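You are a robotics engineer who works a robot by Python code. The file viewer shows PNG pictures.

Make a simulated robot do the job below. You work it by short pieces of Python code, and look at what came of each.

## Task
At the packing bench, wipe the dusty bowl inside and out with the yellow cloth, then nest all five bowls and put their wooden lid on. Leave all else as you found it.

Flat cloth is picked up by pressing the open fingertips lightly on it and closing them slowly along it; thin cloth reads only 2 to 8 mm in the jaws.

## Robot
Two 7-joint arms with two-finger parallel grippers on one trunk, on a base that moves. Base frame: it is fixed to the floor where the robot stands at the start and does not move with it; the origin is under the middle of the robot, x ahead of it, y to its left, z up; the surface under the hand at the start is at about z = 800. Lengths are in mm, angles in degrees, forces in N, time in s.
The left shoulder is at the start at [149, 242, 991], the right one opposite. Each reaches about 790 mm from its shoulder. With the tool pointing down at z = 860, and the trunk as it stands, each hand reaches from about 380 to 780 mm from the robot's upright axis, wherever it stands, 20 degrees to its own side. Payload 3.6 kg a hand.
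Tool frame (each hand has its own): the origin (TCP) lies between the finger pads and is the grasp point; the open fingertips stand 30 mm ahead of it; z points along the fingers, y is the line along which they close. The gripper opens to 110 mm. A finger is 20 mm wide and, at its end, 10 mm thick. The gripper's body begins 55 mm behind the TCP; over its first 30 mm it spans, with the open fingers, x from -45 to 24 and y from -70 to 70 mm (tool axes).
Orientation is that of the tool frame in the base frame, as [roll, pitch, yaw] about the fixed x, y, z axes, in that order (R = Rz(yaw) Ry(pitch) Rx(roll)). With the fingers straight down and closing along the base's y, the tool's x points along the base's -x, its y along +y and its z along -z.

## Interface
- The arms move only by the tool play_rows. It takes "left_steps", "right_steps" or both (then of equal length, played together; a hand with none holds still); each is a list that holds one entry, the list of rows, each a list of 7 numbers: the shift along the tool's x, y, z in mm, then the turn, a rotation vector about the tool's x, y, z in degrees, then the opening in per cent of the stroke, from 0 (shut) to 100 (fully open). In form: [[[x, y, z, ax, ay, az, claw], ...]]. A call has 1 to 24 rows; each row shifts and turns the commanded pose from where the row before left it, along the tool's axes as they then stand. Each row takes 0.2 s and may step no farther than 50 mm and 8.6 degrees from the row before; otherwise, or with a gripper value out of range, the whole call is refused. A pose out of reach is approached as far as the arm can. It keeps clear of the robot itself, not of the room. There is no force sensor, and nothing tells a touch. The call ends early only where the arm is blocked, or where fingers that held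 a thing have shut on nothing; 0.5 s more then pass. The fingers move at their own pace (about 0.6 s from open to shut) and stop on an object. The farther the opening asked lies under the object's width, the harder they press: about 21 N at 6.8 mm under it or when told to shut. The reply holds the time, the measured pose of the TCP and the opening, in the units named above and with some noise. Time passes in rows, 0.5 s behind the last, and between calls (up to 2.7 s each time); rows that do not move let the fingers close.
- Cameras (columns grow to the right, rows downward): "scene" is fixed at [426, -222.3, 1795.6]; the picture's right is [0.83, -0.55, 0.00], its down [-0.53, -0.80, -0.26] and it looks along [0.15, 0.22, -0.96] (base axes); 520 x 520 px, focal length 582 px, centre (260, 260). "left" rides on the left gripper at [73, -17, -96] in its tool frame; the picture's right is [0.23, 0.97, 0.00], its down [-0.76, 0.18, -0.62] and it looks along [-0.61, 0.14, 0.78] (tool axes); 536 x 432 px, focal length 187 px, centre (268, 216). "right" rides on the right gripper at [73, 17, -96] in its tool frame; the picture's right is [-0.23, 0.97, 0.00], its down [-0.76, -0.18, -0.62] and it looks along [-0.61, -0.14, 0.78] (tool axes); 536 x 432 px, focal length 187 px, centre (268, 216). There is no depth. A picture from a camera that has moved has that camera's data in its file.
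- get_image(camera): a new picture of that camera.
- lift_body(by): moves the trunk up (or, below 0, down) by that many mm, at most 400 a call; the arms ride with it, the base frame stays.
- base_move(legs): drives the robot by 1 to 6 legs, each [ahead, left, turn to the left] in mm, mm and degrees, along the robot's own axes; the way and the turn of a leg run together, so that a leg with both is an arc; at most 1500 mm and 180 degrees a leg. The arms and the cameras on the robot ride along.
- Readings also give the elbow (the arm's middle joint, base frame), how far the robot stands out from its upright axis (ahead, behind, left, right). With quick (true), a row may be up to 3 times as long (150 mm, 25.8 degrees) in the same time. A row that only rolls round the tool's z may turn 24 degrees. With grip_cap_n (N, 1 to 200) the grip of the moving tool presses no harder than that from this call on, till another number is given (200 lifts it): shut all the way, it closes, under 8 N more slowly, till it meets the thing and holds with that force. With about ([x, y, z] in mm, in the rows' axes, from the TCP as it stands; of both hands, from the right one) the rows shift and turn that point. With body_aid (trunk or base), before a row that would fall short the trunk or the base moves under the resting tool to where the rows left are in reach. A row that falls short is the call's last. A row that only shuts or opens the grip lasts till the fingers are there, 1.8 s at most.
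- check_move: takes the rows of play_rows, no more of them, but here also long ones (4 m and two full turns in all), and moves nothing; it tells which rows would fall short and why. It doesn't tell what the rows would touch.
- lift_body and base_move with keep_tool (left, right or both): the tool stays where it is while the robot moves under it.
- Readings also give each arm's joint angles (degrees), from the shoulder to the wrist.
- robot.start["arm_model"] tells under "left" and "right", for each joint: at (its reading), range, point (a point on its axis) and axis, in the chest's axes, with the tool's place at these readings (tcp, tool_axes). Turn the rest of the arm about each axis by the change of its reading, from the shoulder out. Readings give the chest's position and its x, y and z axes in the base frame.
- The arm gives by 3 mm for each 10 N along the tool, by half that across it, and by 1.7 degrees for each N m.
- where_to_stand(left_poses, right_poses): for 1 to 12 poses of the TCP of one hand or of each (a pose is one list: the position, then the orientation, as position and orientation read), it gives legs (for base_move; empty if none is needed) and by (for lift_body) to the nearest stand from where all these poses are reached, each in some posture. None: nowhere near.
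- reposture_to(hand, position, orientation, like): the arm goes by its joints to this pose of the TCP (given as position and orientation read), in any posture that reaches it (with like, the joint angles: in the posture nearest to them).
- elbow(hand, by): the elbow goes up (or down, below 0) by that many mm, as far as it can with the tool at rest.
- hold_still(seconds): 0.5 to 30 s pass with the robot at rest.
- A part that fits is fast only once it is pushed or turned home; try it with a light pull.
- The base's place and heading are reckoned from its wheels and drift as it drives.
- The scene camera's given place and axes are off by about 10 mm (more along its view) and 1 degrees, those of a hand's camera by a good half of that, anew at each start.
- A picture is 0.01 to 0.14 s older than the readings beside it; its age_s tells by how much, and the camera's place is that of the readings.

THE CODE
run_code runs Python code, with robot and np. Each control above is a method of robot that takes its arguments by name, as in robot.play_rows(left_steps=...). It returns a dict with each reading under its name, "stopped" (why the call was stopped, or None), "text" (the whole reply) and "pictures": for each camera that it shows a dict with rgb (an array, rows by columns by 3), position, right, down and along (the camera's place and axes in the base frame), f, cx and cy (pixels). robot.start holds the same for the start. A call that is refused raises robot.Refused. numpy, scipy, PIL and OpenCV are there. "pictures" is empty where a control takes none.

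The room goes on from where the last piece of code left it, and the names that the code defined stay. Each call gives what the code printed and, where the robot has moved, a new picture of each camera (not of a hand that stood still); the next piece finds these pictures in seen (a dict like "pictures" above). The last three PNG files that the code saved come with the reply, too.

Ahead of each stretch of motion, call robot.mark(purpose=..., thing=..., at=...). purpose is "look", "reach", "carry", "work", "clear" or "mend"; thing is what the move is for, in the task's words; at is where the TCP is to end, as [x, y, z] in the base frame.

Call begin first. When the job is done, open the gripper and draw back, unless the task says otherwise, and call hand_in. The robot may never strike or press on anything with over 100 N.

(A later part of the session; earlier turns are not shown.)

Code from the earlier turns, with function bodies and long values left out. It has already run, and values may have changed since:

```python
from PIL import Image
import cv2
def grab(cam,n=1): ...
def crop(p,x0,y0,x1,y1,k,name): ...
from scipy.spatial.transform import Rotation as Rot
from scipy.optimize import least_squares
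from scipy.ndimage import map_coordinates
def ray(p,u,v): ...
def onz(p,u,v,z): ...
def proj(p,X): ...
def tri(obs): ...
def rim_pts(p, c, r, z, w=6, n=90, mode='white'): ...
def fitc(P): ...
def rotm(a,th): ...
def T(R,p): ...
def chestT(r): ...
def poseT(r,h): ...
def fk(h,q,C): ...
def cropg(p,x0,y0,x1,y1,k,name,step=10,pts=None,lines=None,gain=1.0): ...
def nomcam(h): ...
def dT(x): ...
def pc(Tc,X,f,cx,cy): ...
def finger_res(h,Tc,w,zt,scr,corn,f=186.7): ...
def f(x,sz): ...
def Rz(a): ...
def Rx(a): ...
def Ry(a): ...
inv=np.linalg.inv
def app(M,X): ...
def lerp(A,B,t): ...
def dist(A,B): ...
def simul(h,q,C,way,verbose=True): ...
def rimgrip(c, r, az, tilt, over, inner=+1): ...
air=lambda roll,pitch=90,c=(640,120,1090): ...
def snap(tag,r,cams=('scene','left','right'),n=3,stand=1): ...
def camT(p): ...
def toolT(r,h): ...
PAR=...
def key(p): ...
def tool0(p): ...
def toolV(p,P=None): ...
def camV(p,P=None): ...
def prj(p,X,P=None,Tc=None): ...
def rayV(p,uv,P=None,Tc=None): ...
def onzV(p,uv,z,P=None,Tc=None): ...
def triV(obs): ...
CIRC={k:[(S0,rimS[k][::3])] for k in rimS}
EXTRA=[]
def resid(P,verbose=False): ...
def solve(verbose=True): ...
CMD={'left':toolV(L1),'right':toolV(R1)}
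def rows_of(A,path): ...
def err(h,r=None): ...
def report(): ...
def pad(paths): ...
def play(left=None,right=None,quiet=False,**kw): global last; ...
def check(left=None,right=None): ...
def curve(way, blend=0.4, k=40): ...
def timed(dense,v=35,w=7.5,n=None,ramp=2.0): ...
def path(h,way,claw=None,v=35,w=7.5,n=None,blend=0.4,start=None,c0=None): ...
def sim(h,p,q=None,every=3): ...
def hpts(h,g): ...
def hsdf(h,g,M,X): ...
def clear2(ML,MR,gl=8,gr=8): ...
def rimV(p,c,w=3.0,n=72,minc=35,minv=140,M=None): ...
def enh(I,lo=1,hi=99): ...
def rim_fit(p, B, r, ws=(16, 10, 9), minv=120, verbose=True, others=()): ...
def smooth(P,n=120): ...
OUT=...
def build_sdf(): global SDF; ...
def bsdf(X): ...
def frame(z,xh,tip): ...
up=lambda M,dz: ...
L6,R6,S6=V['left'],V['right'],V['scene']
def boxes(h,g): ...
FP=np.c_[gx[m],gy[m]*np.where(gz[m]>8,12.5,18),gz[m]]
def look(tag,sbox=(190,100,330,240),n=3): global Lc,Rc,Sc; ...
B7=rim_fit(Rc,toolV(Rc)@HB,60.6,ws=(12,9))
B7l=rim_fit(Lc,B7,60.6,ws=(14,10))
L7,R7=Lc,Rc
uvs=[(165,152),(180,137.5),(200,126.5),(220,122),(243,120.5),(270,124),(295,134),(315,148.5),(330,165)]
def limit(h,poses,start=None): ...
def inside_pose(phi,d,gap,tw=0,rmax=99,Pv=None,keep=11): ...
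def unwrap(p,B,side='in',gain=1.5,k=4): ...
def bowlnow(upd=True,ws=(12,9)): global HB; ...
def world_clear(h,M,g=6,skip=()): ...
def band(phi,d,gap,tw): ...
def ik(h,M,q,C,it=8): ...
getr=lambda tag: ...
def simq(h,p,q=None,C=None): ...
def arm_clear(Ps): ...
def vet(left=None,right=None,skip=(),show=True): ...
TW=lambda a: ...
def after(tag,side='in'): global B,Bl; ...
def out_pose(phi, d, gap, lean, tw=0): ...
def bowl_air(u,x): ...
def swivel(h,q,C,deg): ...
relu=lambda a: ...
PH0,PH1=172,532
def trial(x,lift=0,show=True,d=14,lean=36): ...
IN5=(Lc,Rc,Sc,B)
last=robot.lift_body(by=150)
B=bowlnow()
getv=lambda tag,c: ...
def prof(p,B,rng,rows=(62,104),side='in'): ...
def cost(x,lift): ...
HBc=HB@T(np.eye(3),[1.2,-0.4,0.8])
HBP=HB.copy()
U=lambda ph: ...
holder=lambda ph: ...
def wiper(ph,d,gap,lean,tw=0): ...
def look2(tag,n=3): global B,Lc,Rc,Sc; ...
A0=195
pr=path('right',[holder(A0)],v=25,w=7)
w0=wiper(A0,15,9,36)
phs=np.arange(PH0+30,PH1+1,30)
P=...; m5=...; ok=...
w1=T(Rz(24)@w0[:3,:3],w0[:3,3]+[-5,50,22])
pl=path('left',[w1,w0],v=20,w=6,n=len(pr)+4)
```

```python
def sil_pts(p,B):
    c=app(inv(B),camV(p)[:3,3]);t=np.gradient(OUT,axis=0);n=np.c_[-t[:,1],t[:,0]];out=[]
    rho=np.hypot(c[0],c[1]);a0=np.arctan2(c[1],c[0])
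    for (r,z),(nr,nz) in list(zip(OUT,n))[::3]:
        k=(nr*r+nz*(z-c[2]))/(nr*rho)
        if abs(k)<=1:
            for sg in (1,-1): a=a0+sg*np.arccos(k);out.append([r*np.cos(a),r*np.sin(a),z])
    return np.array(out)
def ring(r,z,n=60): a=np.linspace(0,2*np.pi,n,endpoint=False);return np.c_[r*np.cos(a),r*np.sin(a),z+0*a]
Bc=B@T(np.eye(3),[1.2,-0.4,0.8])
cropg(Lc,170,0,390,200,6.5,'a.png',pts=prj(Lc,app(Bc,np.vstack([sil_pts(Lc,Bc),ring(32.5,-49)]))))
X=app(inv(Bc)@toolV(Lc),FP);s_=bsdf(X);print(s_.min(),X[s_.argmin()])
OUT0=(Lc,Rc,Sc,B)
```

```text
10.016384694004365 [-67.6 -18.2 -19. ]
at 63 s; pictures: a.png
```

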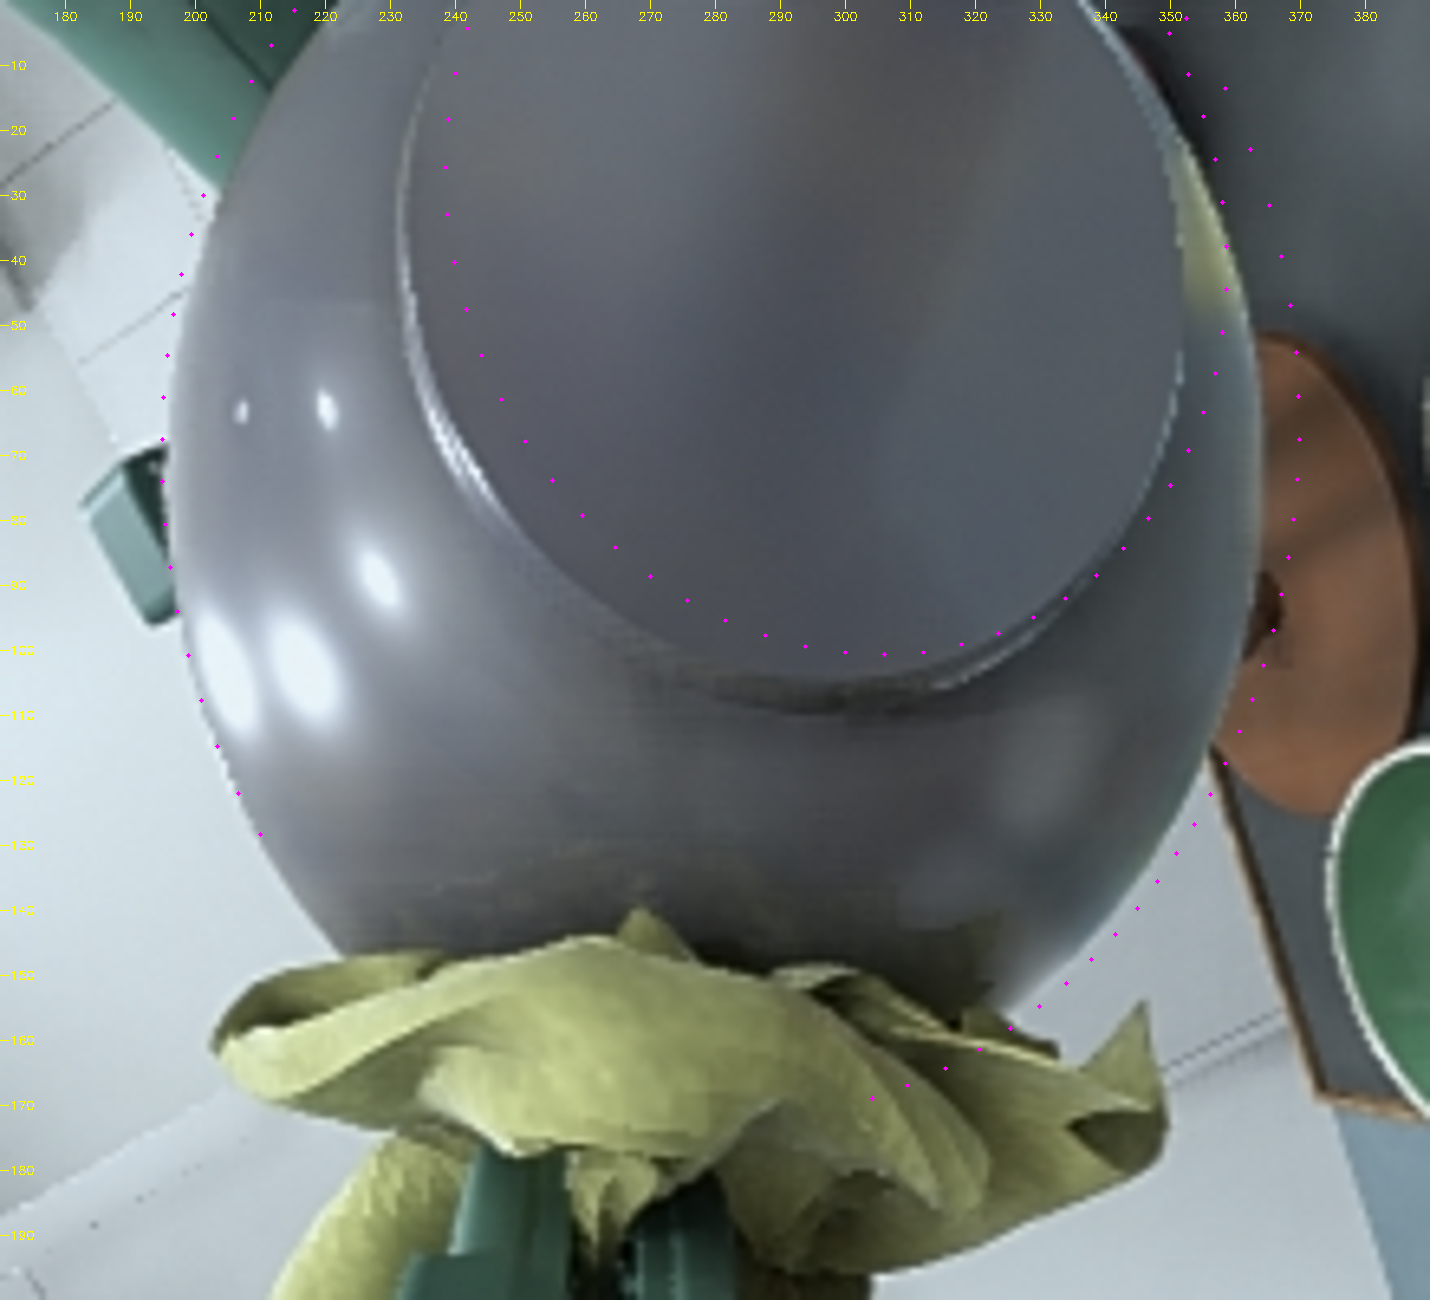

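```python
silA=np.array([(223,0),(212,14),(204,29),(198.3,45),(195.7,65),(196.3,88),(200,106),(207,124),(215,138),(223,147.5),(327,153),(338,142),(348,129),(356,115),(362,96),(364.4,72),(362.7,50),(356,29),(348,15)],float)
footA=np.array([(238,1),(232.5,20),(232,38),(236,58),(243,73),(255,87),(275,100),(297,104.5),(315,103),(330,96),(343,81),(351,60),(351.5,40),(345,17),(336,1)],float)
silB=np.array(uvs,float);OUT_0=OUT.copy()
def prof_of(a):
    d=np.clip(-OUT_0[:,1],0,48.5);return np.c_[OUT_0[:,0]+a[0]*np.sin(np.pi*d/48.5)+a[1]*np.sin(2*np.pi*d/48.5)+a[2]*d/48.5,OUT_0[:,1]]
def silres(p,B,uv,O):
    o_,d_=rayV(p,uv);o_=app(inv(B),o_);d_=d_@B[:3,:3];t=(O[None,:,1]-o_[2])/d_[:,2:3]
    return (np.linalg.norm(o_[:2]+d_[:,None,:2]*t[...,None],axis=-1)-O[:,0]).min(1)
def footres(p,B,uv,r,z):
    o_,d_=rayV(p,uv);o_=app(inv(B),o_);d_=d_@B[:3,:3];return np.linalg.norm(o_[:2]+d_[:,:2]*((z-o_[2])/d_[:,2:3]),axis=1)-r
def ff(x):
    Bx=Bc@dT(np.r_[x[:5],0]);O=prof_of(x[5:8])
    return np.r_[silres(Lc,Bx,silA,O)/0.3,footres(Lc,Bx,footA,x[8],x[9])/0.3,silres(L7,B7l@dT(np.r_[x[10:15],0]),silB,O)/0.3,x[:5]/[1.5,1.5,1.5,.8,.8],x[5:8]/2,(x[8]-33)/2,(x[9]+49.5)/0.7,x[10:15]/[.5,.5,.5,.5,.5]]
o2=least_squares(ff,np.r_[np.zeros(8),33,-49.5,np.zeros(5)]);print(o2.x,o2.cost)
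OUT=prof_of(o2.x[5:8]);OUT[-1,1]=o2.x[9];print(OUT[::10].T);build_sdf()
Bx=Bc@dT(np.r_[o2.x[:5],0]);X=app(inv(Bx)@toolV(Lc),FP);s_=bsdf(X);print('gap',s_.min(),X[s_.argmin()])
print('planned gap by new model',bsdf(app(inv(CMD['right']@HBc)@CMD['left'],FP)).min())
```

```text
[  0.8  -0.8   5.8  -1.1  -1.7   1.4  -0.9  -1.7  34.3 -48.4   0.9  -0.7   0.3   0.   -0. ] 43.33546877499504
[[ 62.5  62.4  61.7  60.7  59.5  57.8  55.6  52.7  49.2  45.   40.4  35.4]
 [  1.5  -3.7  -8.9 -13.9 -18.8 -23.6 -28.1 -32.3 -36.3 -40.  -43.3 -46.2]]
gap 12.25417386283114 [-67.9 -20.9 -23.1]
planned gap by new model 9.123977550109013
at 63 s; pictures: none, as the robot has not moved
```

```python
OUT=OUT_0.copy();build_sdf()
_res0=resid
def resid(P,verbose=False):
    r=_res0(P,verbose);r[61]=(P['grip'][1]-30)/5;return r
r_=_res0(PAR);print(r_[60:62],PAR['grip'][:2])
EXTRA[:]=[lambda P:(P['zt']-800)/1.5]
Ll,Rl=getv('lift','left'),getv('lift','right');Lo=OUT0[0]
sd=solve(False)
CIRC['white']=[CIRC['white'][0]]+[(p,rimV(p,PAR['c_white'],5,minc=12,minv=110)) for p in (L6,IN5[0],Ll)]
for k in ('green','yellow'): CIRC[k]+=[(p,rimV(p,PAR['c_'+k],5,minv=110)) for p in (Rl,Lo)]
CIRC['yellow']+=[(getv('in4','left'),rimV(getv('in4','left'),PAR['c_yellow'],4))]
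print({k:[len(u) for _,u in CIRC[k]] for k in CIRC})
for k in CIRC: CIRC[k]=[(p,u) for p,u in CIRC[k] if len(u)>4]
sd=solve()
```

```text
[-0.3 -0.4] [ 9.7 29.6]
{'white': [30, 40, 37, 51], 'blue': [72, 24, 65, 51], 'green': [72, 40, 23, 50, 71], 'yellow': [72, 68, 49, 42, 72, 62, 53, 72, 72], 'red': [53, 43, 63]}
cA [473.9 142.9 807.2] [[0.2, -0.3], [0.1, 0.6], [-0.3, -0.1], [-0.1, 0.0], [-0.1, 0.2], [0.0, -0.1], [0.2, -0.3]]
cB [567.4 147.9 811.9] [[-0.4, 0.3], [0.1, 0.2], [0.0, 0.1], [-0.2, 0.2]]
cC [553.3 154.5 802.8] [[0.0, -0.1], [-0.0, -0.0], [0.1, -0.1], [0.2, -0.3], [-0.1, -0.1], [-0.2, 0.1]]
cD [488.2 -12.5 811.6] [[0.0, -0.6], [-0.0, -1.7], [0.2, 1.0], [-0.1, 0.4]]
cE [585.4   0.1 816.2] [[-0.2, -0.6], [-0.1, -0.8], [-0.1, 0.7]]
cF [479.6  95.4 817.2] [[-0.2, 1.2], [0.1, 0.2], [0.1, -0.1], [0.1, 0.3]]
trO [414.2 -35.4 813.9] [[0.3, -0.0], [-0.0, 0.1], [-0.0, -0.0], [0.1, -0.3]]
trI [419.  -42.5 813.5] [[0.1, -0.1], [-0.1, 0.2], [0.0, -0.4], [-0.2, -0.0]]
tabL [433.4 408.7 799.7] [[-0.1, 0.0], [-0.2, -0.0], [0.1, 0.1]]
tabR [ 344.9 -383.9  799.7] [[-0.0, 0.0], [0.0, -0.0]]
hand [-0.7 -0.3]
hand [-0.3 -0.3]
white [851.8 218.5 869.8  84.3] [0.14, 0.22, 1.22, 0.22]
blue [815.9  12.3 849.5  60.5] [0.08, 0.1, 0.21, 0.47]
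green [ 755.6 -168.5  866.9   72.5] [0.09, 0.1, 0.11, 0.58, 0.13]
yellow [ 622.9 -123.8  836.8   36.5] [0.11, 0.13, 0.09, 0.13, 0.13, 0.1, 0.1, 0.12, 0.28]
red [ 454.8 -296.3  847.4   48.5] [0.1, 0.1, 0.1]
cost 94.58218659776709
left [5.527, 3.48, 8.166, 0.411, -0.239, 0.238] [0.201, 0.486, 0.668, 0.084, 0.083, 0.059]
right [-3.152, 6.357, 12.322, -0.559, -0.641, 0.257] [0.214, 0.471, 0.653, 0.078, 0.08, 0.062]
scene [6.705, 0.05, 6.572, 0.588, 0.2, -0.195] [2.915, 2.979, 8.222, 0.169, 0.167, 0.072]
stand0 [0.043, 0.262, 0.094] [0.81, 1.095, 0.098]
fs [1.0, 0.997, 0.999] [0.008, 0.002, 0.002]
k1 [0.0, -0.0, -0.0] [0.005, 0.001, 0.001]
zt [799.699] [1.135]
grip [9.666, 27.125, 22.71, -65.126, 45.365, 24.919, 21.56, -56.136, 55.282] [0.134, 0.752, 0.566, 0.794, 0.572, 0.324, 1.066, 1.091, 1.264]
at 63 s; pictures: none, as the robot has not moved
```

```python
HB=inv(toolV(Rl))@rim_fit(Rl,toolV(Rl)@HBP,60.5,ws=(14,9));HB0=HB.copy()
B=bowlnow(ws=(14,9));Bc=B
B7r=rim_fit(R7,B7,60.5,ws=(14,10));B7l=rim_fit(L7,B7l,60.5,ws=(14,10))
o2=least_squares(ff,np.r_[np.zeros(8),33,-49.5,np.zeros(5)]);print(o2.x,o2.cost)
OUT=prof_of(o2.x[5:8]);OUT[-1,1]=o2.x[9];print(OUT[::10].T);build_sdf()
TS=T(np.eye(3),[0,0,2.8])
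Bx=Bc@dT(np.r_[o2.x[:5],0]);X=app(inv(Bx)@toolV(Lc)@inv(TS),FP);s_=bsdf(X);print('gap',s_.min(),X[s_.argmin()])
for H in (HB0,HB): print('gap by commanded poses',bsdf(app(inv(CMD['right']@H)@CMD['left']@inv(TS),FP)).min())
for h,p in (('left',Lc),('right',Rc)): print(h,(inv(CMD[h])@toolV(p))[:3,3],toolV(p)[:3,3]-CMD[h][:3,3])
```

```text
rim [70] med 0.11 centre [ 665.7  124.3 1000.6] axis [-0.002, 0.021, 1.0]
rim [42] med 0.22 centre [ 620.1   89.7 1080. ] axis [0.067, -0.967, 0.247]
in hand: shift [-0.2  0.7  0.1] turn [-1.9 -1.7 -0.3] TCP in bowl [59.8 -1.6 -1.2] tool z [-0.315, -0.03, -0.949]
rim [41] med 0.1 centre [665.  124.9 849.9] axis [-0.002, 0.022, 1.0]
rim [72] med 0.27 centre [664.1 125.  851. ] axis [0.003, 0.035, 0.999]
[  0.8  -1.7   3.2  -1.2  -2.    1.4  -0.9  -1.4  34.3 -48.6   1.1  -0.6   0.4   0.1  -0. ] 40.30887832680516
[[ 62.5  62.4  61.7  60.8  59.6  58.   55.8  52.9  49.4  45.2  40.6  35.7]
 [  1.5  -3.7  -8.9 -13.9 -18.8 -23.6 -28.1 -32.3 -36.3 -40.  -43.3 -46.2]]
gap 12.54841390046862 [-68.2 -20.9 -23.5]
gap by commanded poses 11.67239693431586
gap by commanded poses 11.095621819052253
left [-1.5 -0.8  0.5] [ 0.3 -0.9  1.5]
right [-1.9  0.8  0.6] [ 1.7  0.1 -1.4]
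at 63 s; pictures: none, as the robot has not moved
```

```python
HBc=lerp(HB0,HB,0.6)@T(np.eye(3),[0,0,1.0])
def wiper(ph,d,gap,lean,tw=0): return holder(ph)@HBc@out_pose(ph,d,gap,lean,tw)@TS
def both(spec):
    L=[];R=[];A,Bh=CMD['left'],CMD['right']
    for sp in spec:
        a,b=(wiper(*sp),holder(sp[0])) if not isinstance(sp[0],np.ndarray) else sp
        n=int(max(dist(A,a)[0]/45,dist(A,a)[1]/8.4,dist(Bh,b)[0]/45,dist(Bh,b)[1]/8.4))+1
        for i in range(n): L.append((lerp(A,a,(i+1)/n),0));R.append((lerp(Bh,b,(i+1)/n),0))
        A,Bh=a,b
    return L,R
def keys(K,step=11):
    K=np.array(K,float);out=[]
    for a,b in zip(K[:-1],K[1:]):
        n=int(np.ceil(max(abs(b[0]-a[0])/step,abs(b[1]-a[1])/9,abs(b[2]-a[2])/12,0.5)));out+=[tuple(a+(b-a)*(i+1)/n) for i in range(n)]
    return out
def look2(tag,n=3):
    global Lc,Rc,Sc,B
    V=snap(tag,last,n=n);Lc,Rc,Sc=V['left'],V['right'],V['scene']
    B=bowlnow(ws=(22,14,9));u,v=prj(Sc,app(B,[0,0,-20])).astype(int);u=int(np.clip(u,75,445));v=int(np.clip(v,70,450))
    print('vs free: shift',HB[:3,3]-HB0[:3,3],'turn',Rot.from_matrix(HB[:3,:3]@HB0[:3,:3].T).as_rotvec(degrees=True),'gap %.1f'%bsdf(app(inv(B)@toolV(Lc)@inv(TS),FP)).min())
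    cropg(Lc,140,0,420,260,4.5,'a.png',20,gain=1.15);cropg(Sc,u-75,v-70,u+75,v+70,7,'c.png',20)
pl,pr=both(keys([(195,15,11,36),(200,15,8,37),(222,14,4.5,38),(318,14,4.5,38)]))
if vet(pl,pr):
    robot.mark(purpose='work',thing='the outside of the dusty bowl, with the yellow cloth',at=[float(v) for v in pl[-1][0][:3,3]])
    play(pl,pr);look2('out1')
```

```text
rows 12 hand-hand (np.float64(20.4), 'f-', 'F-', 11)
left ik 0.0 margins [ 90.  36. 109.  44.   3.  53. 152.] arm 163 bench hand (216.3, 'white', 'body') end elbow [ 487.  461. 1033.]
right ik 0.0 margins [ 79.  62.  83.  13.  55. 100. 119.] arm 136 red hand (195.8, 'yellow', 'ball') end elbow [ 470. -301. 1118.]
left [ 636.1  148.8 1174.9] open 4.9 err [0.7 2.4 1.2] [-0.1  0.3 -0.3] q [ 72.  20. -26. 100. 126. -97.  11.] elb [ 492.  454. 1024.]
right [ 596.8  105.9 1142. ] open 5.7 err [ 0.4  0.9 -0.1] [0.1 0.3 0.2] q [ 92.  40. -62. 115. -97.  63.  23.] elb [ 467. -299. 1123.]
t 66.0 chest [194.7, 120.0, 1150.0] stopped None
rim [11] med 0.15 centre [ 598.9   91.5 1110.2] axis [-0.416, -0.874, 0.251]
in hand: shift [-18.1 -29.6 -14.5] turn [-12.6  17.8  32.2] TCP in bowl [33.6 -3.6 -4.4] tool z [-0.181, 0.317, -0.931]
vs free: shift [-18.3 -28.9 -14.4] turn [-14.   15.6  32.4] gap 0.7
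at 66 s; pictures: scene, right, left, a.png, c.png
```

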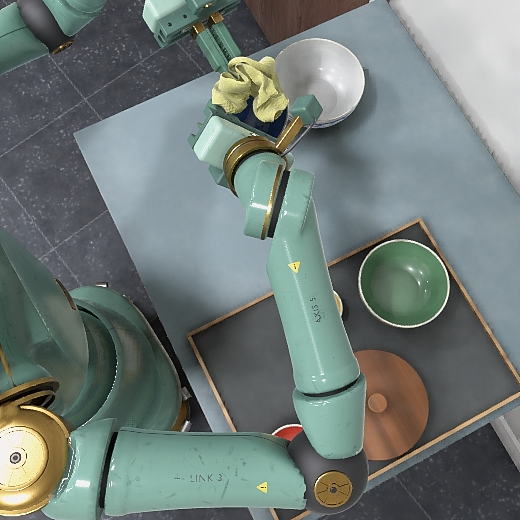

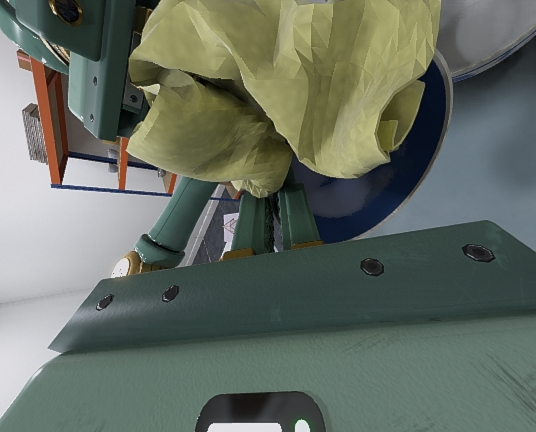

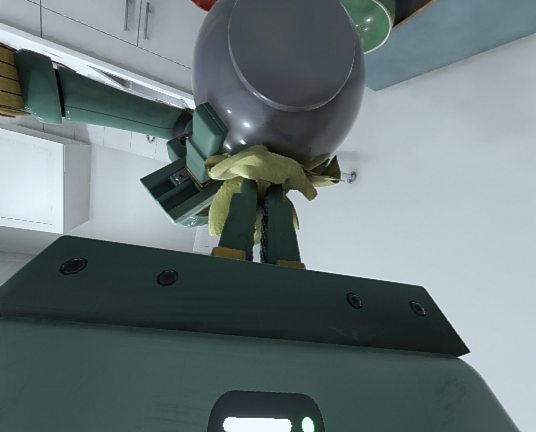

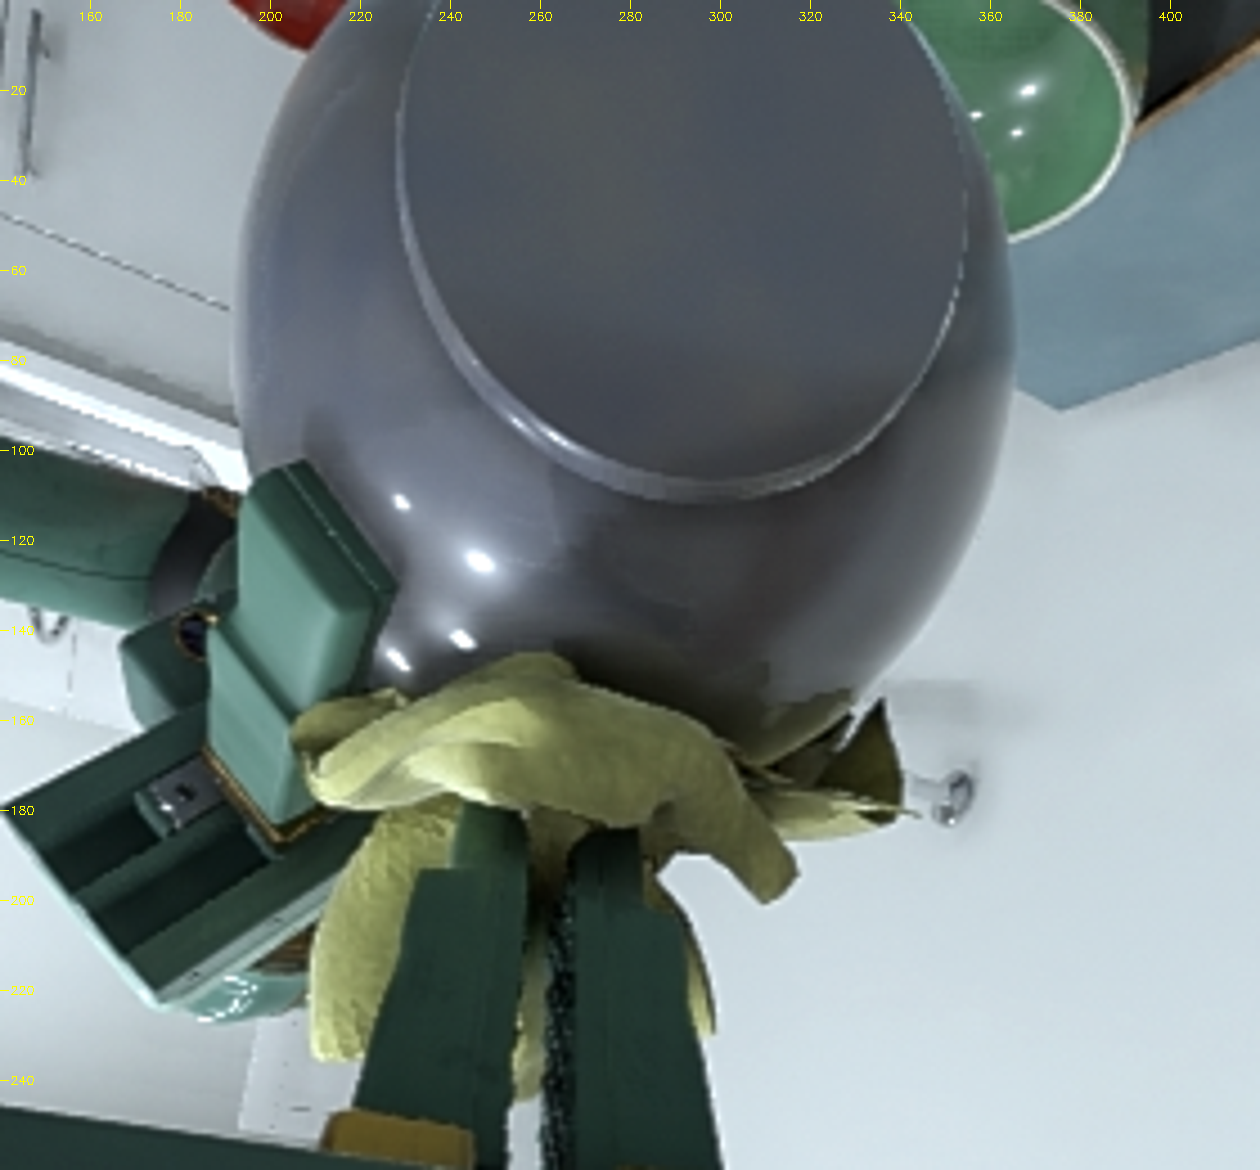

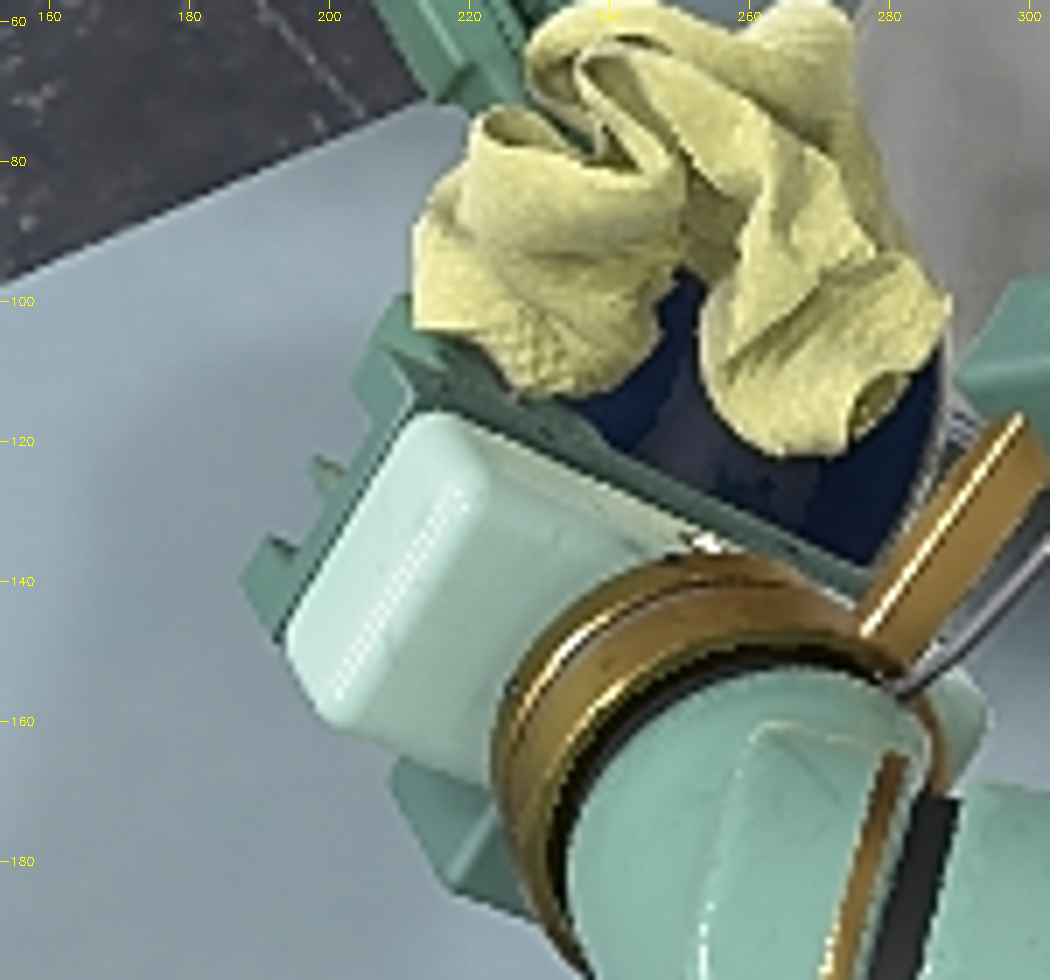

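```python
HB=HBc.copy();RF,ZF=o2.x[8],o2.x[9]
def edges(p,U,ctr,w):
    g=cv2.GaussianBlur(p['rgb'].astype(np.float32),(0,0),0.6);out=[]
    for u in U:
        nn=(u-ctr)/np.linalg.norm(u-ctr);uv=u+np.linspace(-w,w,int(8*w)+1)[:,None]*nn
        if uv.min()<1: continue
        v=np.stack([map_coordinates(g[...,c],[uv[:,1]-.5,uv[:,0]-.5],order=1) for c in range(3)],1)
        if ((v[:,1]-v[:,2])>8)[:len(v)//2].any() or ((v[:,0]-v[:,2])>25).any(): continue
        d=np.linalg.norm(v[4:]-v[:-4],axis=1);i=d.argmax()
        if d[i]>8: out.append(uv[i+2])
    return np.array(out)
def left_fit(p,B0):
    Bx=B0
    for w in (8,4):
        Us=prj(p,app(Bx,sil_pts(p,Bx)));Uf=prj(p,app(Bx,ring(RF,ZF)))
        es=edges(p,Us,prj(p,app(Bx,[0,0,-5])),w);ef=edges(p,Uf,Uf.mean(0),w)
        f=lambda x:np.r_[silres(p,B0@dT(np.r_[x,0]),es,OUT)/0.4,footres(p,B0@dT(np.r_[x,0]),ef,RF,ZF)/0.5,x/[3,3,3,1.5,1.5]]
        o=least_squares(f,np.zeros(5),loss='cauchy',f_scale=w/3);Bx=B0@dT(np.r_[o.x,0])
    X=app(inv(Bx)@toolV(p)@inv(TS),FP);s_=bsdf(X);print('left fit',o.x,len(es),len(ef),'gap %.1f'%s_.min(),X[s_.argmin()])
    return Bx
left_fit(OUT0[0],toolV(OUT0[1])@HBc)
Bx=left_fit(Lc,toolV(Rc)@HBc)
Image.fromarray(np.vstack([unwrap(OUT0[0],toolV(OUT0[1])@HBc,'out',1.3),unwrap(Lc,Bx,'out',1.6)])).save('a.png')
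```

```text
left fit [ 0.2 -1.4  1.9 -0.4 -1.6] 38 36 gap 12.2 [-67.9 -21.1 -22.9]
left fit [ 0.7 -0.6  2.3 -1.5  0.6] 46 38 gap 6.9 [ 50.3 -44.2 -18.3]
at 66 s; pictures: a.png
```

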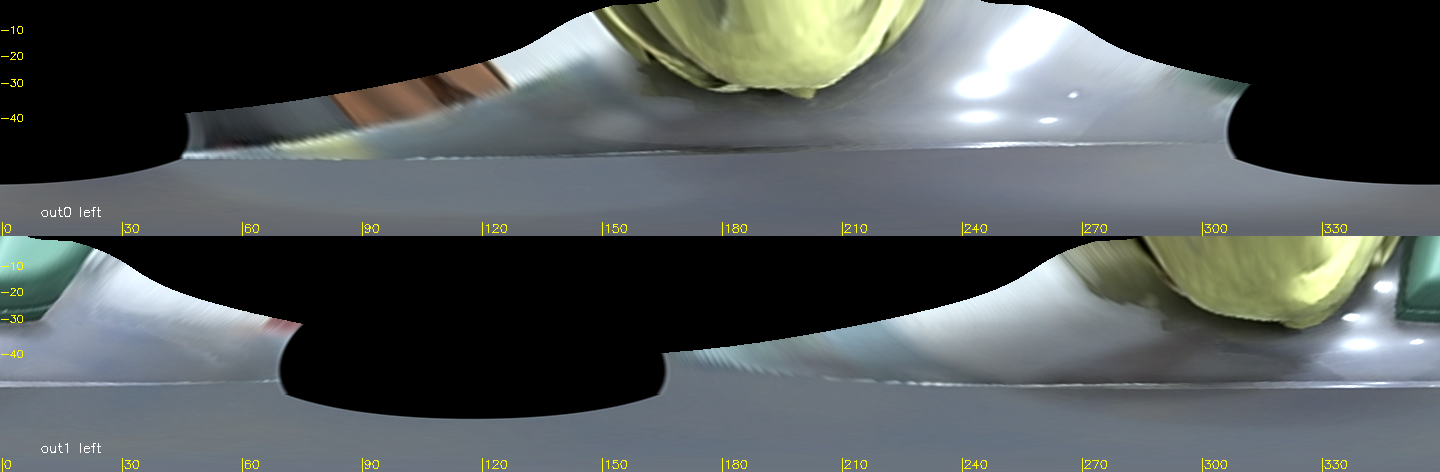

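```python
HBc=HBc@dT(np.array([0.5,-0.9,2.1,-1.0,-0.4,0]))
def look2(tag,n=3):
    global Lc,Rc,Sc,Bx
    V=snap(tag,last,n=n);Lc,Rc,Sc=V['left'],V['right'],V['scene']
    try: Bx=left_fit(Lc,toolV(Rc)@HBc)
    except Exception as e: Bx=toolV(Rc)@HBc;print('no fit')
    u,v=prj(Sc,app(Bx,[0,0,-20])).astype(int);u=int(np.clip(u,75,445));v=int(np.clip(v,70,450))
    cropg(Lc,140,0,420,260,4.5,'a.png',20,gain=1.15);cropg(Sc,u-75,v-70,u+75,v+70,7,'c.png',20)
pl,pr=both(keys([(318,16,6,38),(312,22,4,40),(300,27,2,42),(192,27,2,40)]))
if vet(pl,pr):
    robot.mark(purpose='work',thing='the outside of the dusty bowl, with the yellow cloth',at=[float(v) for v in pl[-1][0][:3,3]])
    play(pl,pr);look2('out2')
```

```text
rows 13 hand-hand (np.float64(25.3), 'f-', 'f+', 0)
left ik 0.0 margins [ 90.  36. 108.  46.   1.  48. 146.] arm 167 bench hand (206.3, 'white', 'body') end elbow [ 508.  416. 1056.]
right ik 0.0 margins [ 79.  64.  82.  13.  56. 102. 104.] arm 126 red hand (183.9, 'yellow', 'ball') end elbow [ 386. -354. 1027.]
left [ 678.1  150.  1122.1] open 4.9 err [0.3 2.9 1.8] [-0.3  0.1  0.1] q [  78.   12.  -35.   60.  162. -118.   28.] elb [ 511.  410. 1052.]
right [ 563.3   80.4 1058.1] open 5.6 err [-0.3 -0.7  0.2] [ 0.   0.1 -0.5] q [ 63.  53. -61. 128. -80.  21. -66.] elb [ 386. -357. 1029.]
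t 69.1 chest [194.4, 120.1, 1149.9] stopped None
left fit [-1.5  1.   0.1  5.5 -0.1] 40 53 gap 5.0 [-57.6 -14.7 -31.7]
at 75 s; pictures: scene, right, left, a.png, c.png
```

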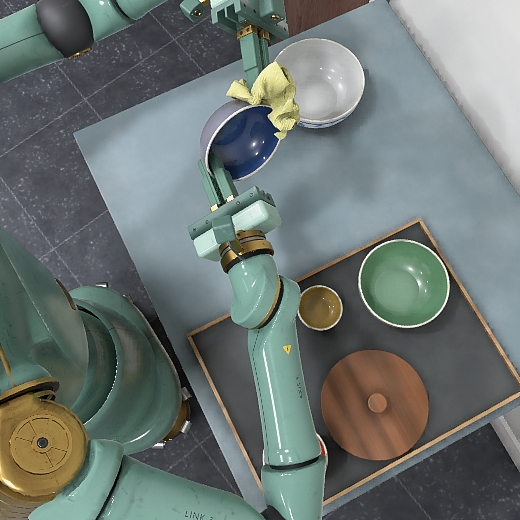

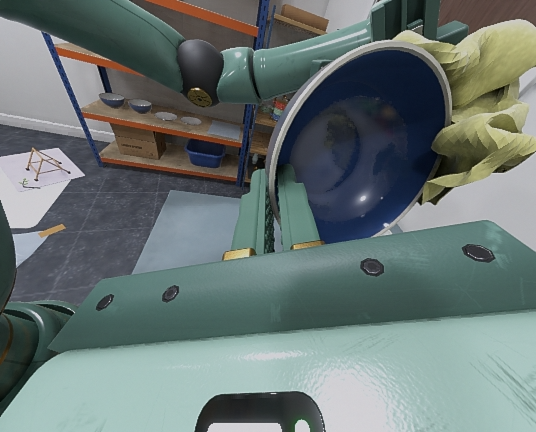

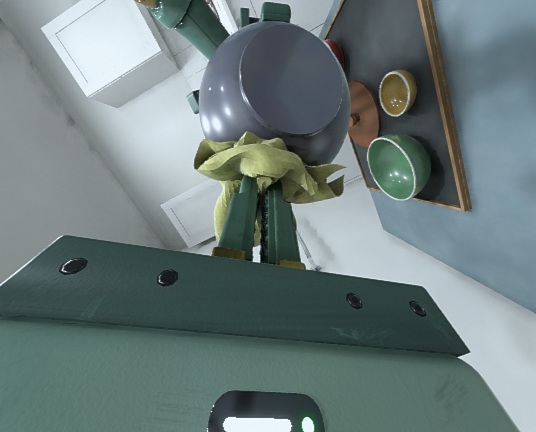

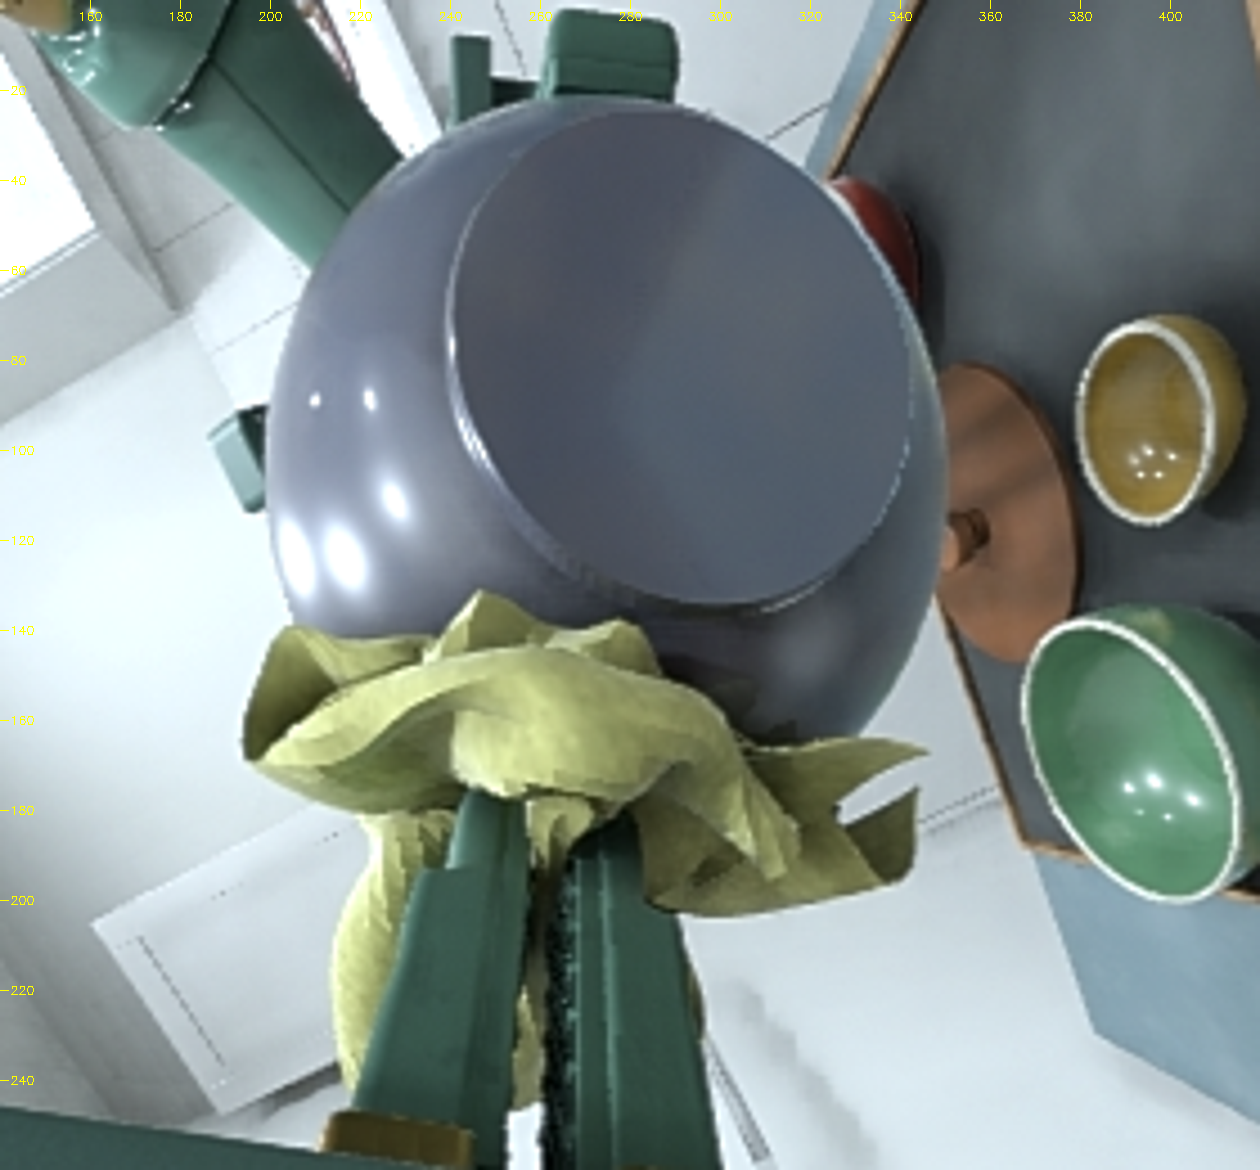

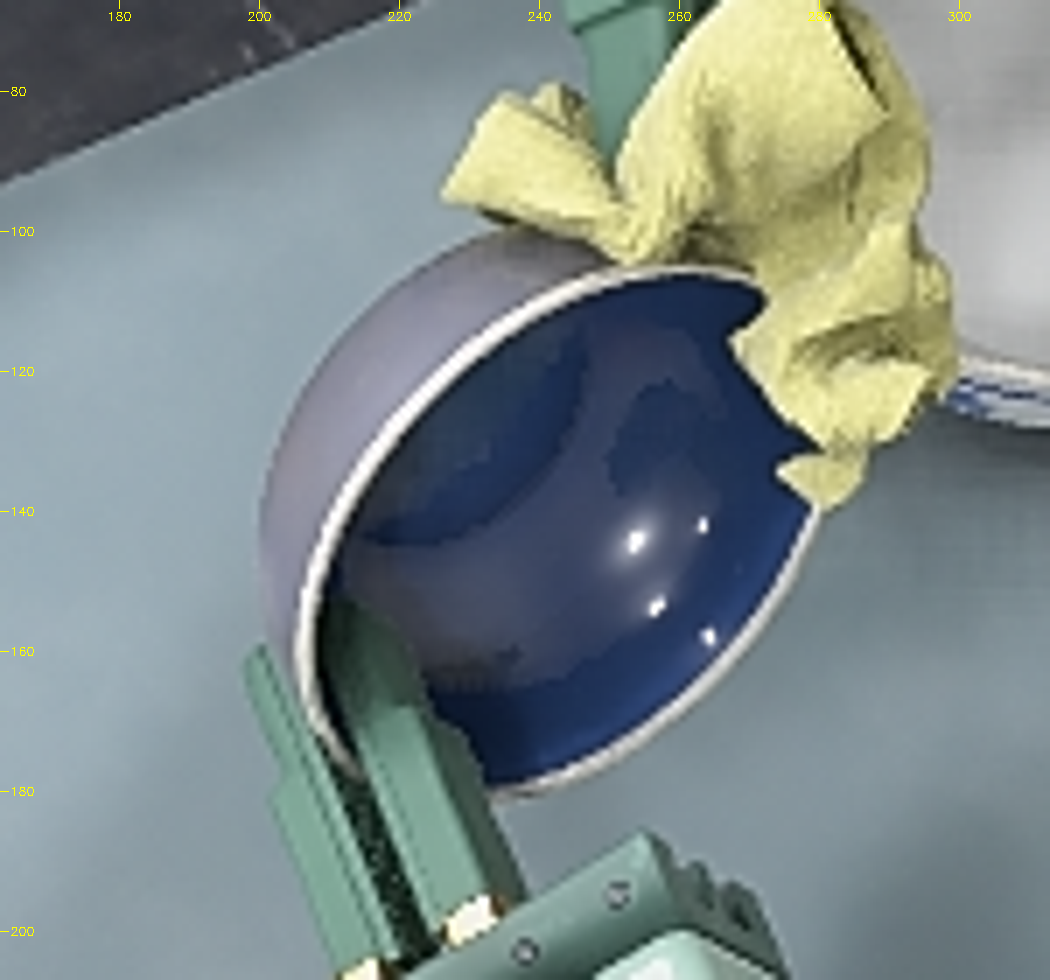

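```python
def tint(p,Bx,rows,ang,side='out'):
    I=unwrap(p,Bx,side,1).astype(float)[rows[0]:rows[1],ang[0]*4:ang[1]*4].reshape(-1,3);I=I[I.sum(1)>0];c=np.median(I,0);return c,round(float((c[2]-c[0])/c[2]),3)
B0x=toolV(OUT0[1])@HBc
print('base',tint(OUT0[0],B0x,(165,230),(100,260)),tint(Lc,Bx,(165,230),(100,260)))
print('wall',tint(OUT0[2],B0x,(20,60),(250,330)),tint(Sc,Bx,(20,60),(250,330)))
HB=inv(toolV(Rc))@Bx;B=bowlnow(ws=(16,12,9));print(Rot.from_matrix(HB[:3,:3]@HB0[:3,:3].T).as_rotvec(degrees=True),HB[:3,3]-HB0[:3,3],(inv(B)@Bx)[:3,3])
for tag in ('press','in0','in1','in2','in3','in4','in5'):
    p=getv(tag,'right');print(tag,tint(p,toolV(p)@HB0,(9,22),(222,250),'in'),tint(p,toolV(p)@HB0,(12,40),(63,72),'in'))
```

```text
base (array([78., 82., 90.]), 0.133) (array([72., 81., 93.]), 0.226)
wall (array([159., 157., 163.]), 0.025) (array([144., 145., 161.]), 0.106)
rim [41] med 0.36 centre [ 617.6   86.6 1079.1] axis [0.034, -0.956, 0.291]
in hand: shift [-1.3 -2.5  1.7] turn [-1.5  0.4  2.2] TCP in bowl [58.7 -1.1 -1.6] tool z [-0.31, -0.086, -0.947]
[-2.1 -4.9  0.6] [-1.5 -0.2 -0.9] [-1.8 -1.2  2.5]
press (array([60., 59., 64.]), 0.062) (array([62., 62., 68.]), 0.088)
in0 (array([46., 46., 45.]), -0.022) (array([52., 52., 51.]), -0.02)
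in1 (array([53., 53., 51.]), -0.039) (array([62., 62., 61.]), -0.016)
in2 (array([75., 75., 50.]), -0.5) (array([53., 57., 73.]), 0.274)
in3 (array([34., 40., 55.]), 0.382) (array([96., 97., 68.]), -0.412)
in4 (array([17., 31., 53.]), 0.679) (array([32., 44., 63.]), 0.492)
in5 (array([22., 38., 69.]), 0.681) (array([ 36.,  59., 107.]), 0.664)
at 75 s; pictures: none, as the robot has not moved
```

```python
HBc=lerp(HBc,lerp(inv(toolV(Rc))@Bx,HB@T(np.eye(3),[0,0,2.5]),0.5),0.8)
def look2(tag,n=3):
    global Lc,Rc,Sc,Bx
    V=snap(tag,last,n=n);Lc,Rc,Sc=V['left'],V['right'],V['scene']
    try: Bx=left_fit(Lc,toolV(Rc)@HBc)
    except Exception as e: Bx=toolV(Rc)@HBc;print('no fit')
    H=inv(toolV(Rc))@Bx;print('vs free',H[:3,3]-HB0[:3,3],np.degrees(np.cross(HB0[:3,2],H[:3,2])),'base tint',tint(Lc,Bx,(165,230),(0,360)))
    u,v=prj(Sc,app(Bx,[0,0,-20])).astype(int);u=int(np.clip(u,75,445));v=int(np.clip(v,70,450))
    cropg(Lc,140,0,420,260,4,'a.png',20,gain=1.15);cropg(Sc,u-75,v-70,u+75,v+70,6,'c.png',20)
pl,pr=both(keys([(192,27,4,40),(214,39,4.5,32),(310,40,4.5,30),(338,44,5,26),(382,44,5,26),(405,38,4.5,32)]))
if vet(pl,pr):
    robot.mark(purpose='work',thing='the outside of the dusty bowl, with the yellow cloth',at=[float(v) for v in pl[-1][0][:3,3]])
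    play(pl,pr);look2('out3')
```

```text
rows 21 hand-hand (np.float64(4.5), 'f-', 'f-', 14)
left ik 0.0 margins [ 97.  36. 117.  21.   6.  50. 150.] arm 67 bench hand (197.7, 'white', 'body') end elbow [460. 443. 971.]
right ik 0.0 margins [ 72.  51.  80.  13.  57.  80. 122.] arm 148 red hand (200.3, 'yellow', 'ball') end elbow [ 503. -242. 1143.]
at 75 s; pictures: none, as the robot has not moved
```

```python
pl,pr=both(keys([(192,27,4,40),(214,39,4.5,32),(310,40,4.5,30),(340,47,5,24),(380,47,5,24),(408,36,4.5,33)]))
if vet(pl,pr):
    robot.mark(purpose='work',thing='the outside of the dusty bowl, with the yellow cloth',at=[float(v) for v in pl[-1][0][:3,3]])
    play(pl,pr);look2('out3')
```

```text
rows 21 hand-hand (np.float64(8.0), 'f-', 'f-', 12)
left ik 0.0 margins [ 97.  36. 117.  21.   6.  50. 150.] arm 56 bench hand (197.7, 'white', 'body') end elbow [464. 442. 978.]
right ik 0.0 margins [ 72.  50.  80.  13.  57.  79. 122.] arm 148 red hand (200.3, 'yellow', 'ball') end elbow [ 504. -240. 1143.]
left [ 604.5  157.2 1162.8] open 4.9 err [ 0.   1.6 -0.1] [-0.1  0.1 -0.1] q [  61.   17.  -19.  123.  102. -101.    6.] elb [464. 441. 977.]
right [ 669.3  109.2 1159.2] open 5.3 err [2.  0.9 0.2] [ 0.   0.  -0.2] q [ 98.  27. -65.  79. -76.  85.  40.] elb [ 507. -244. 1140.]
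t 80.3 chest [194.0, 119.6, 1149.4] stopped None
left fit [-0.1 -1.8 -0.3  1.1 -1.5] 24 46 gap 6.9 [ 32.1  38.  -45.2]
vs free [ 1.4  1.4 -2.5] [ 0.3 -4.8 -1.8] base tint (array([28., 30., 38.]), 0.263)
at 80 s; pictures: scene, right, left, a.png, c.png
```

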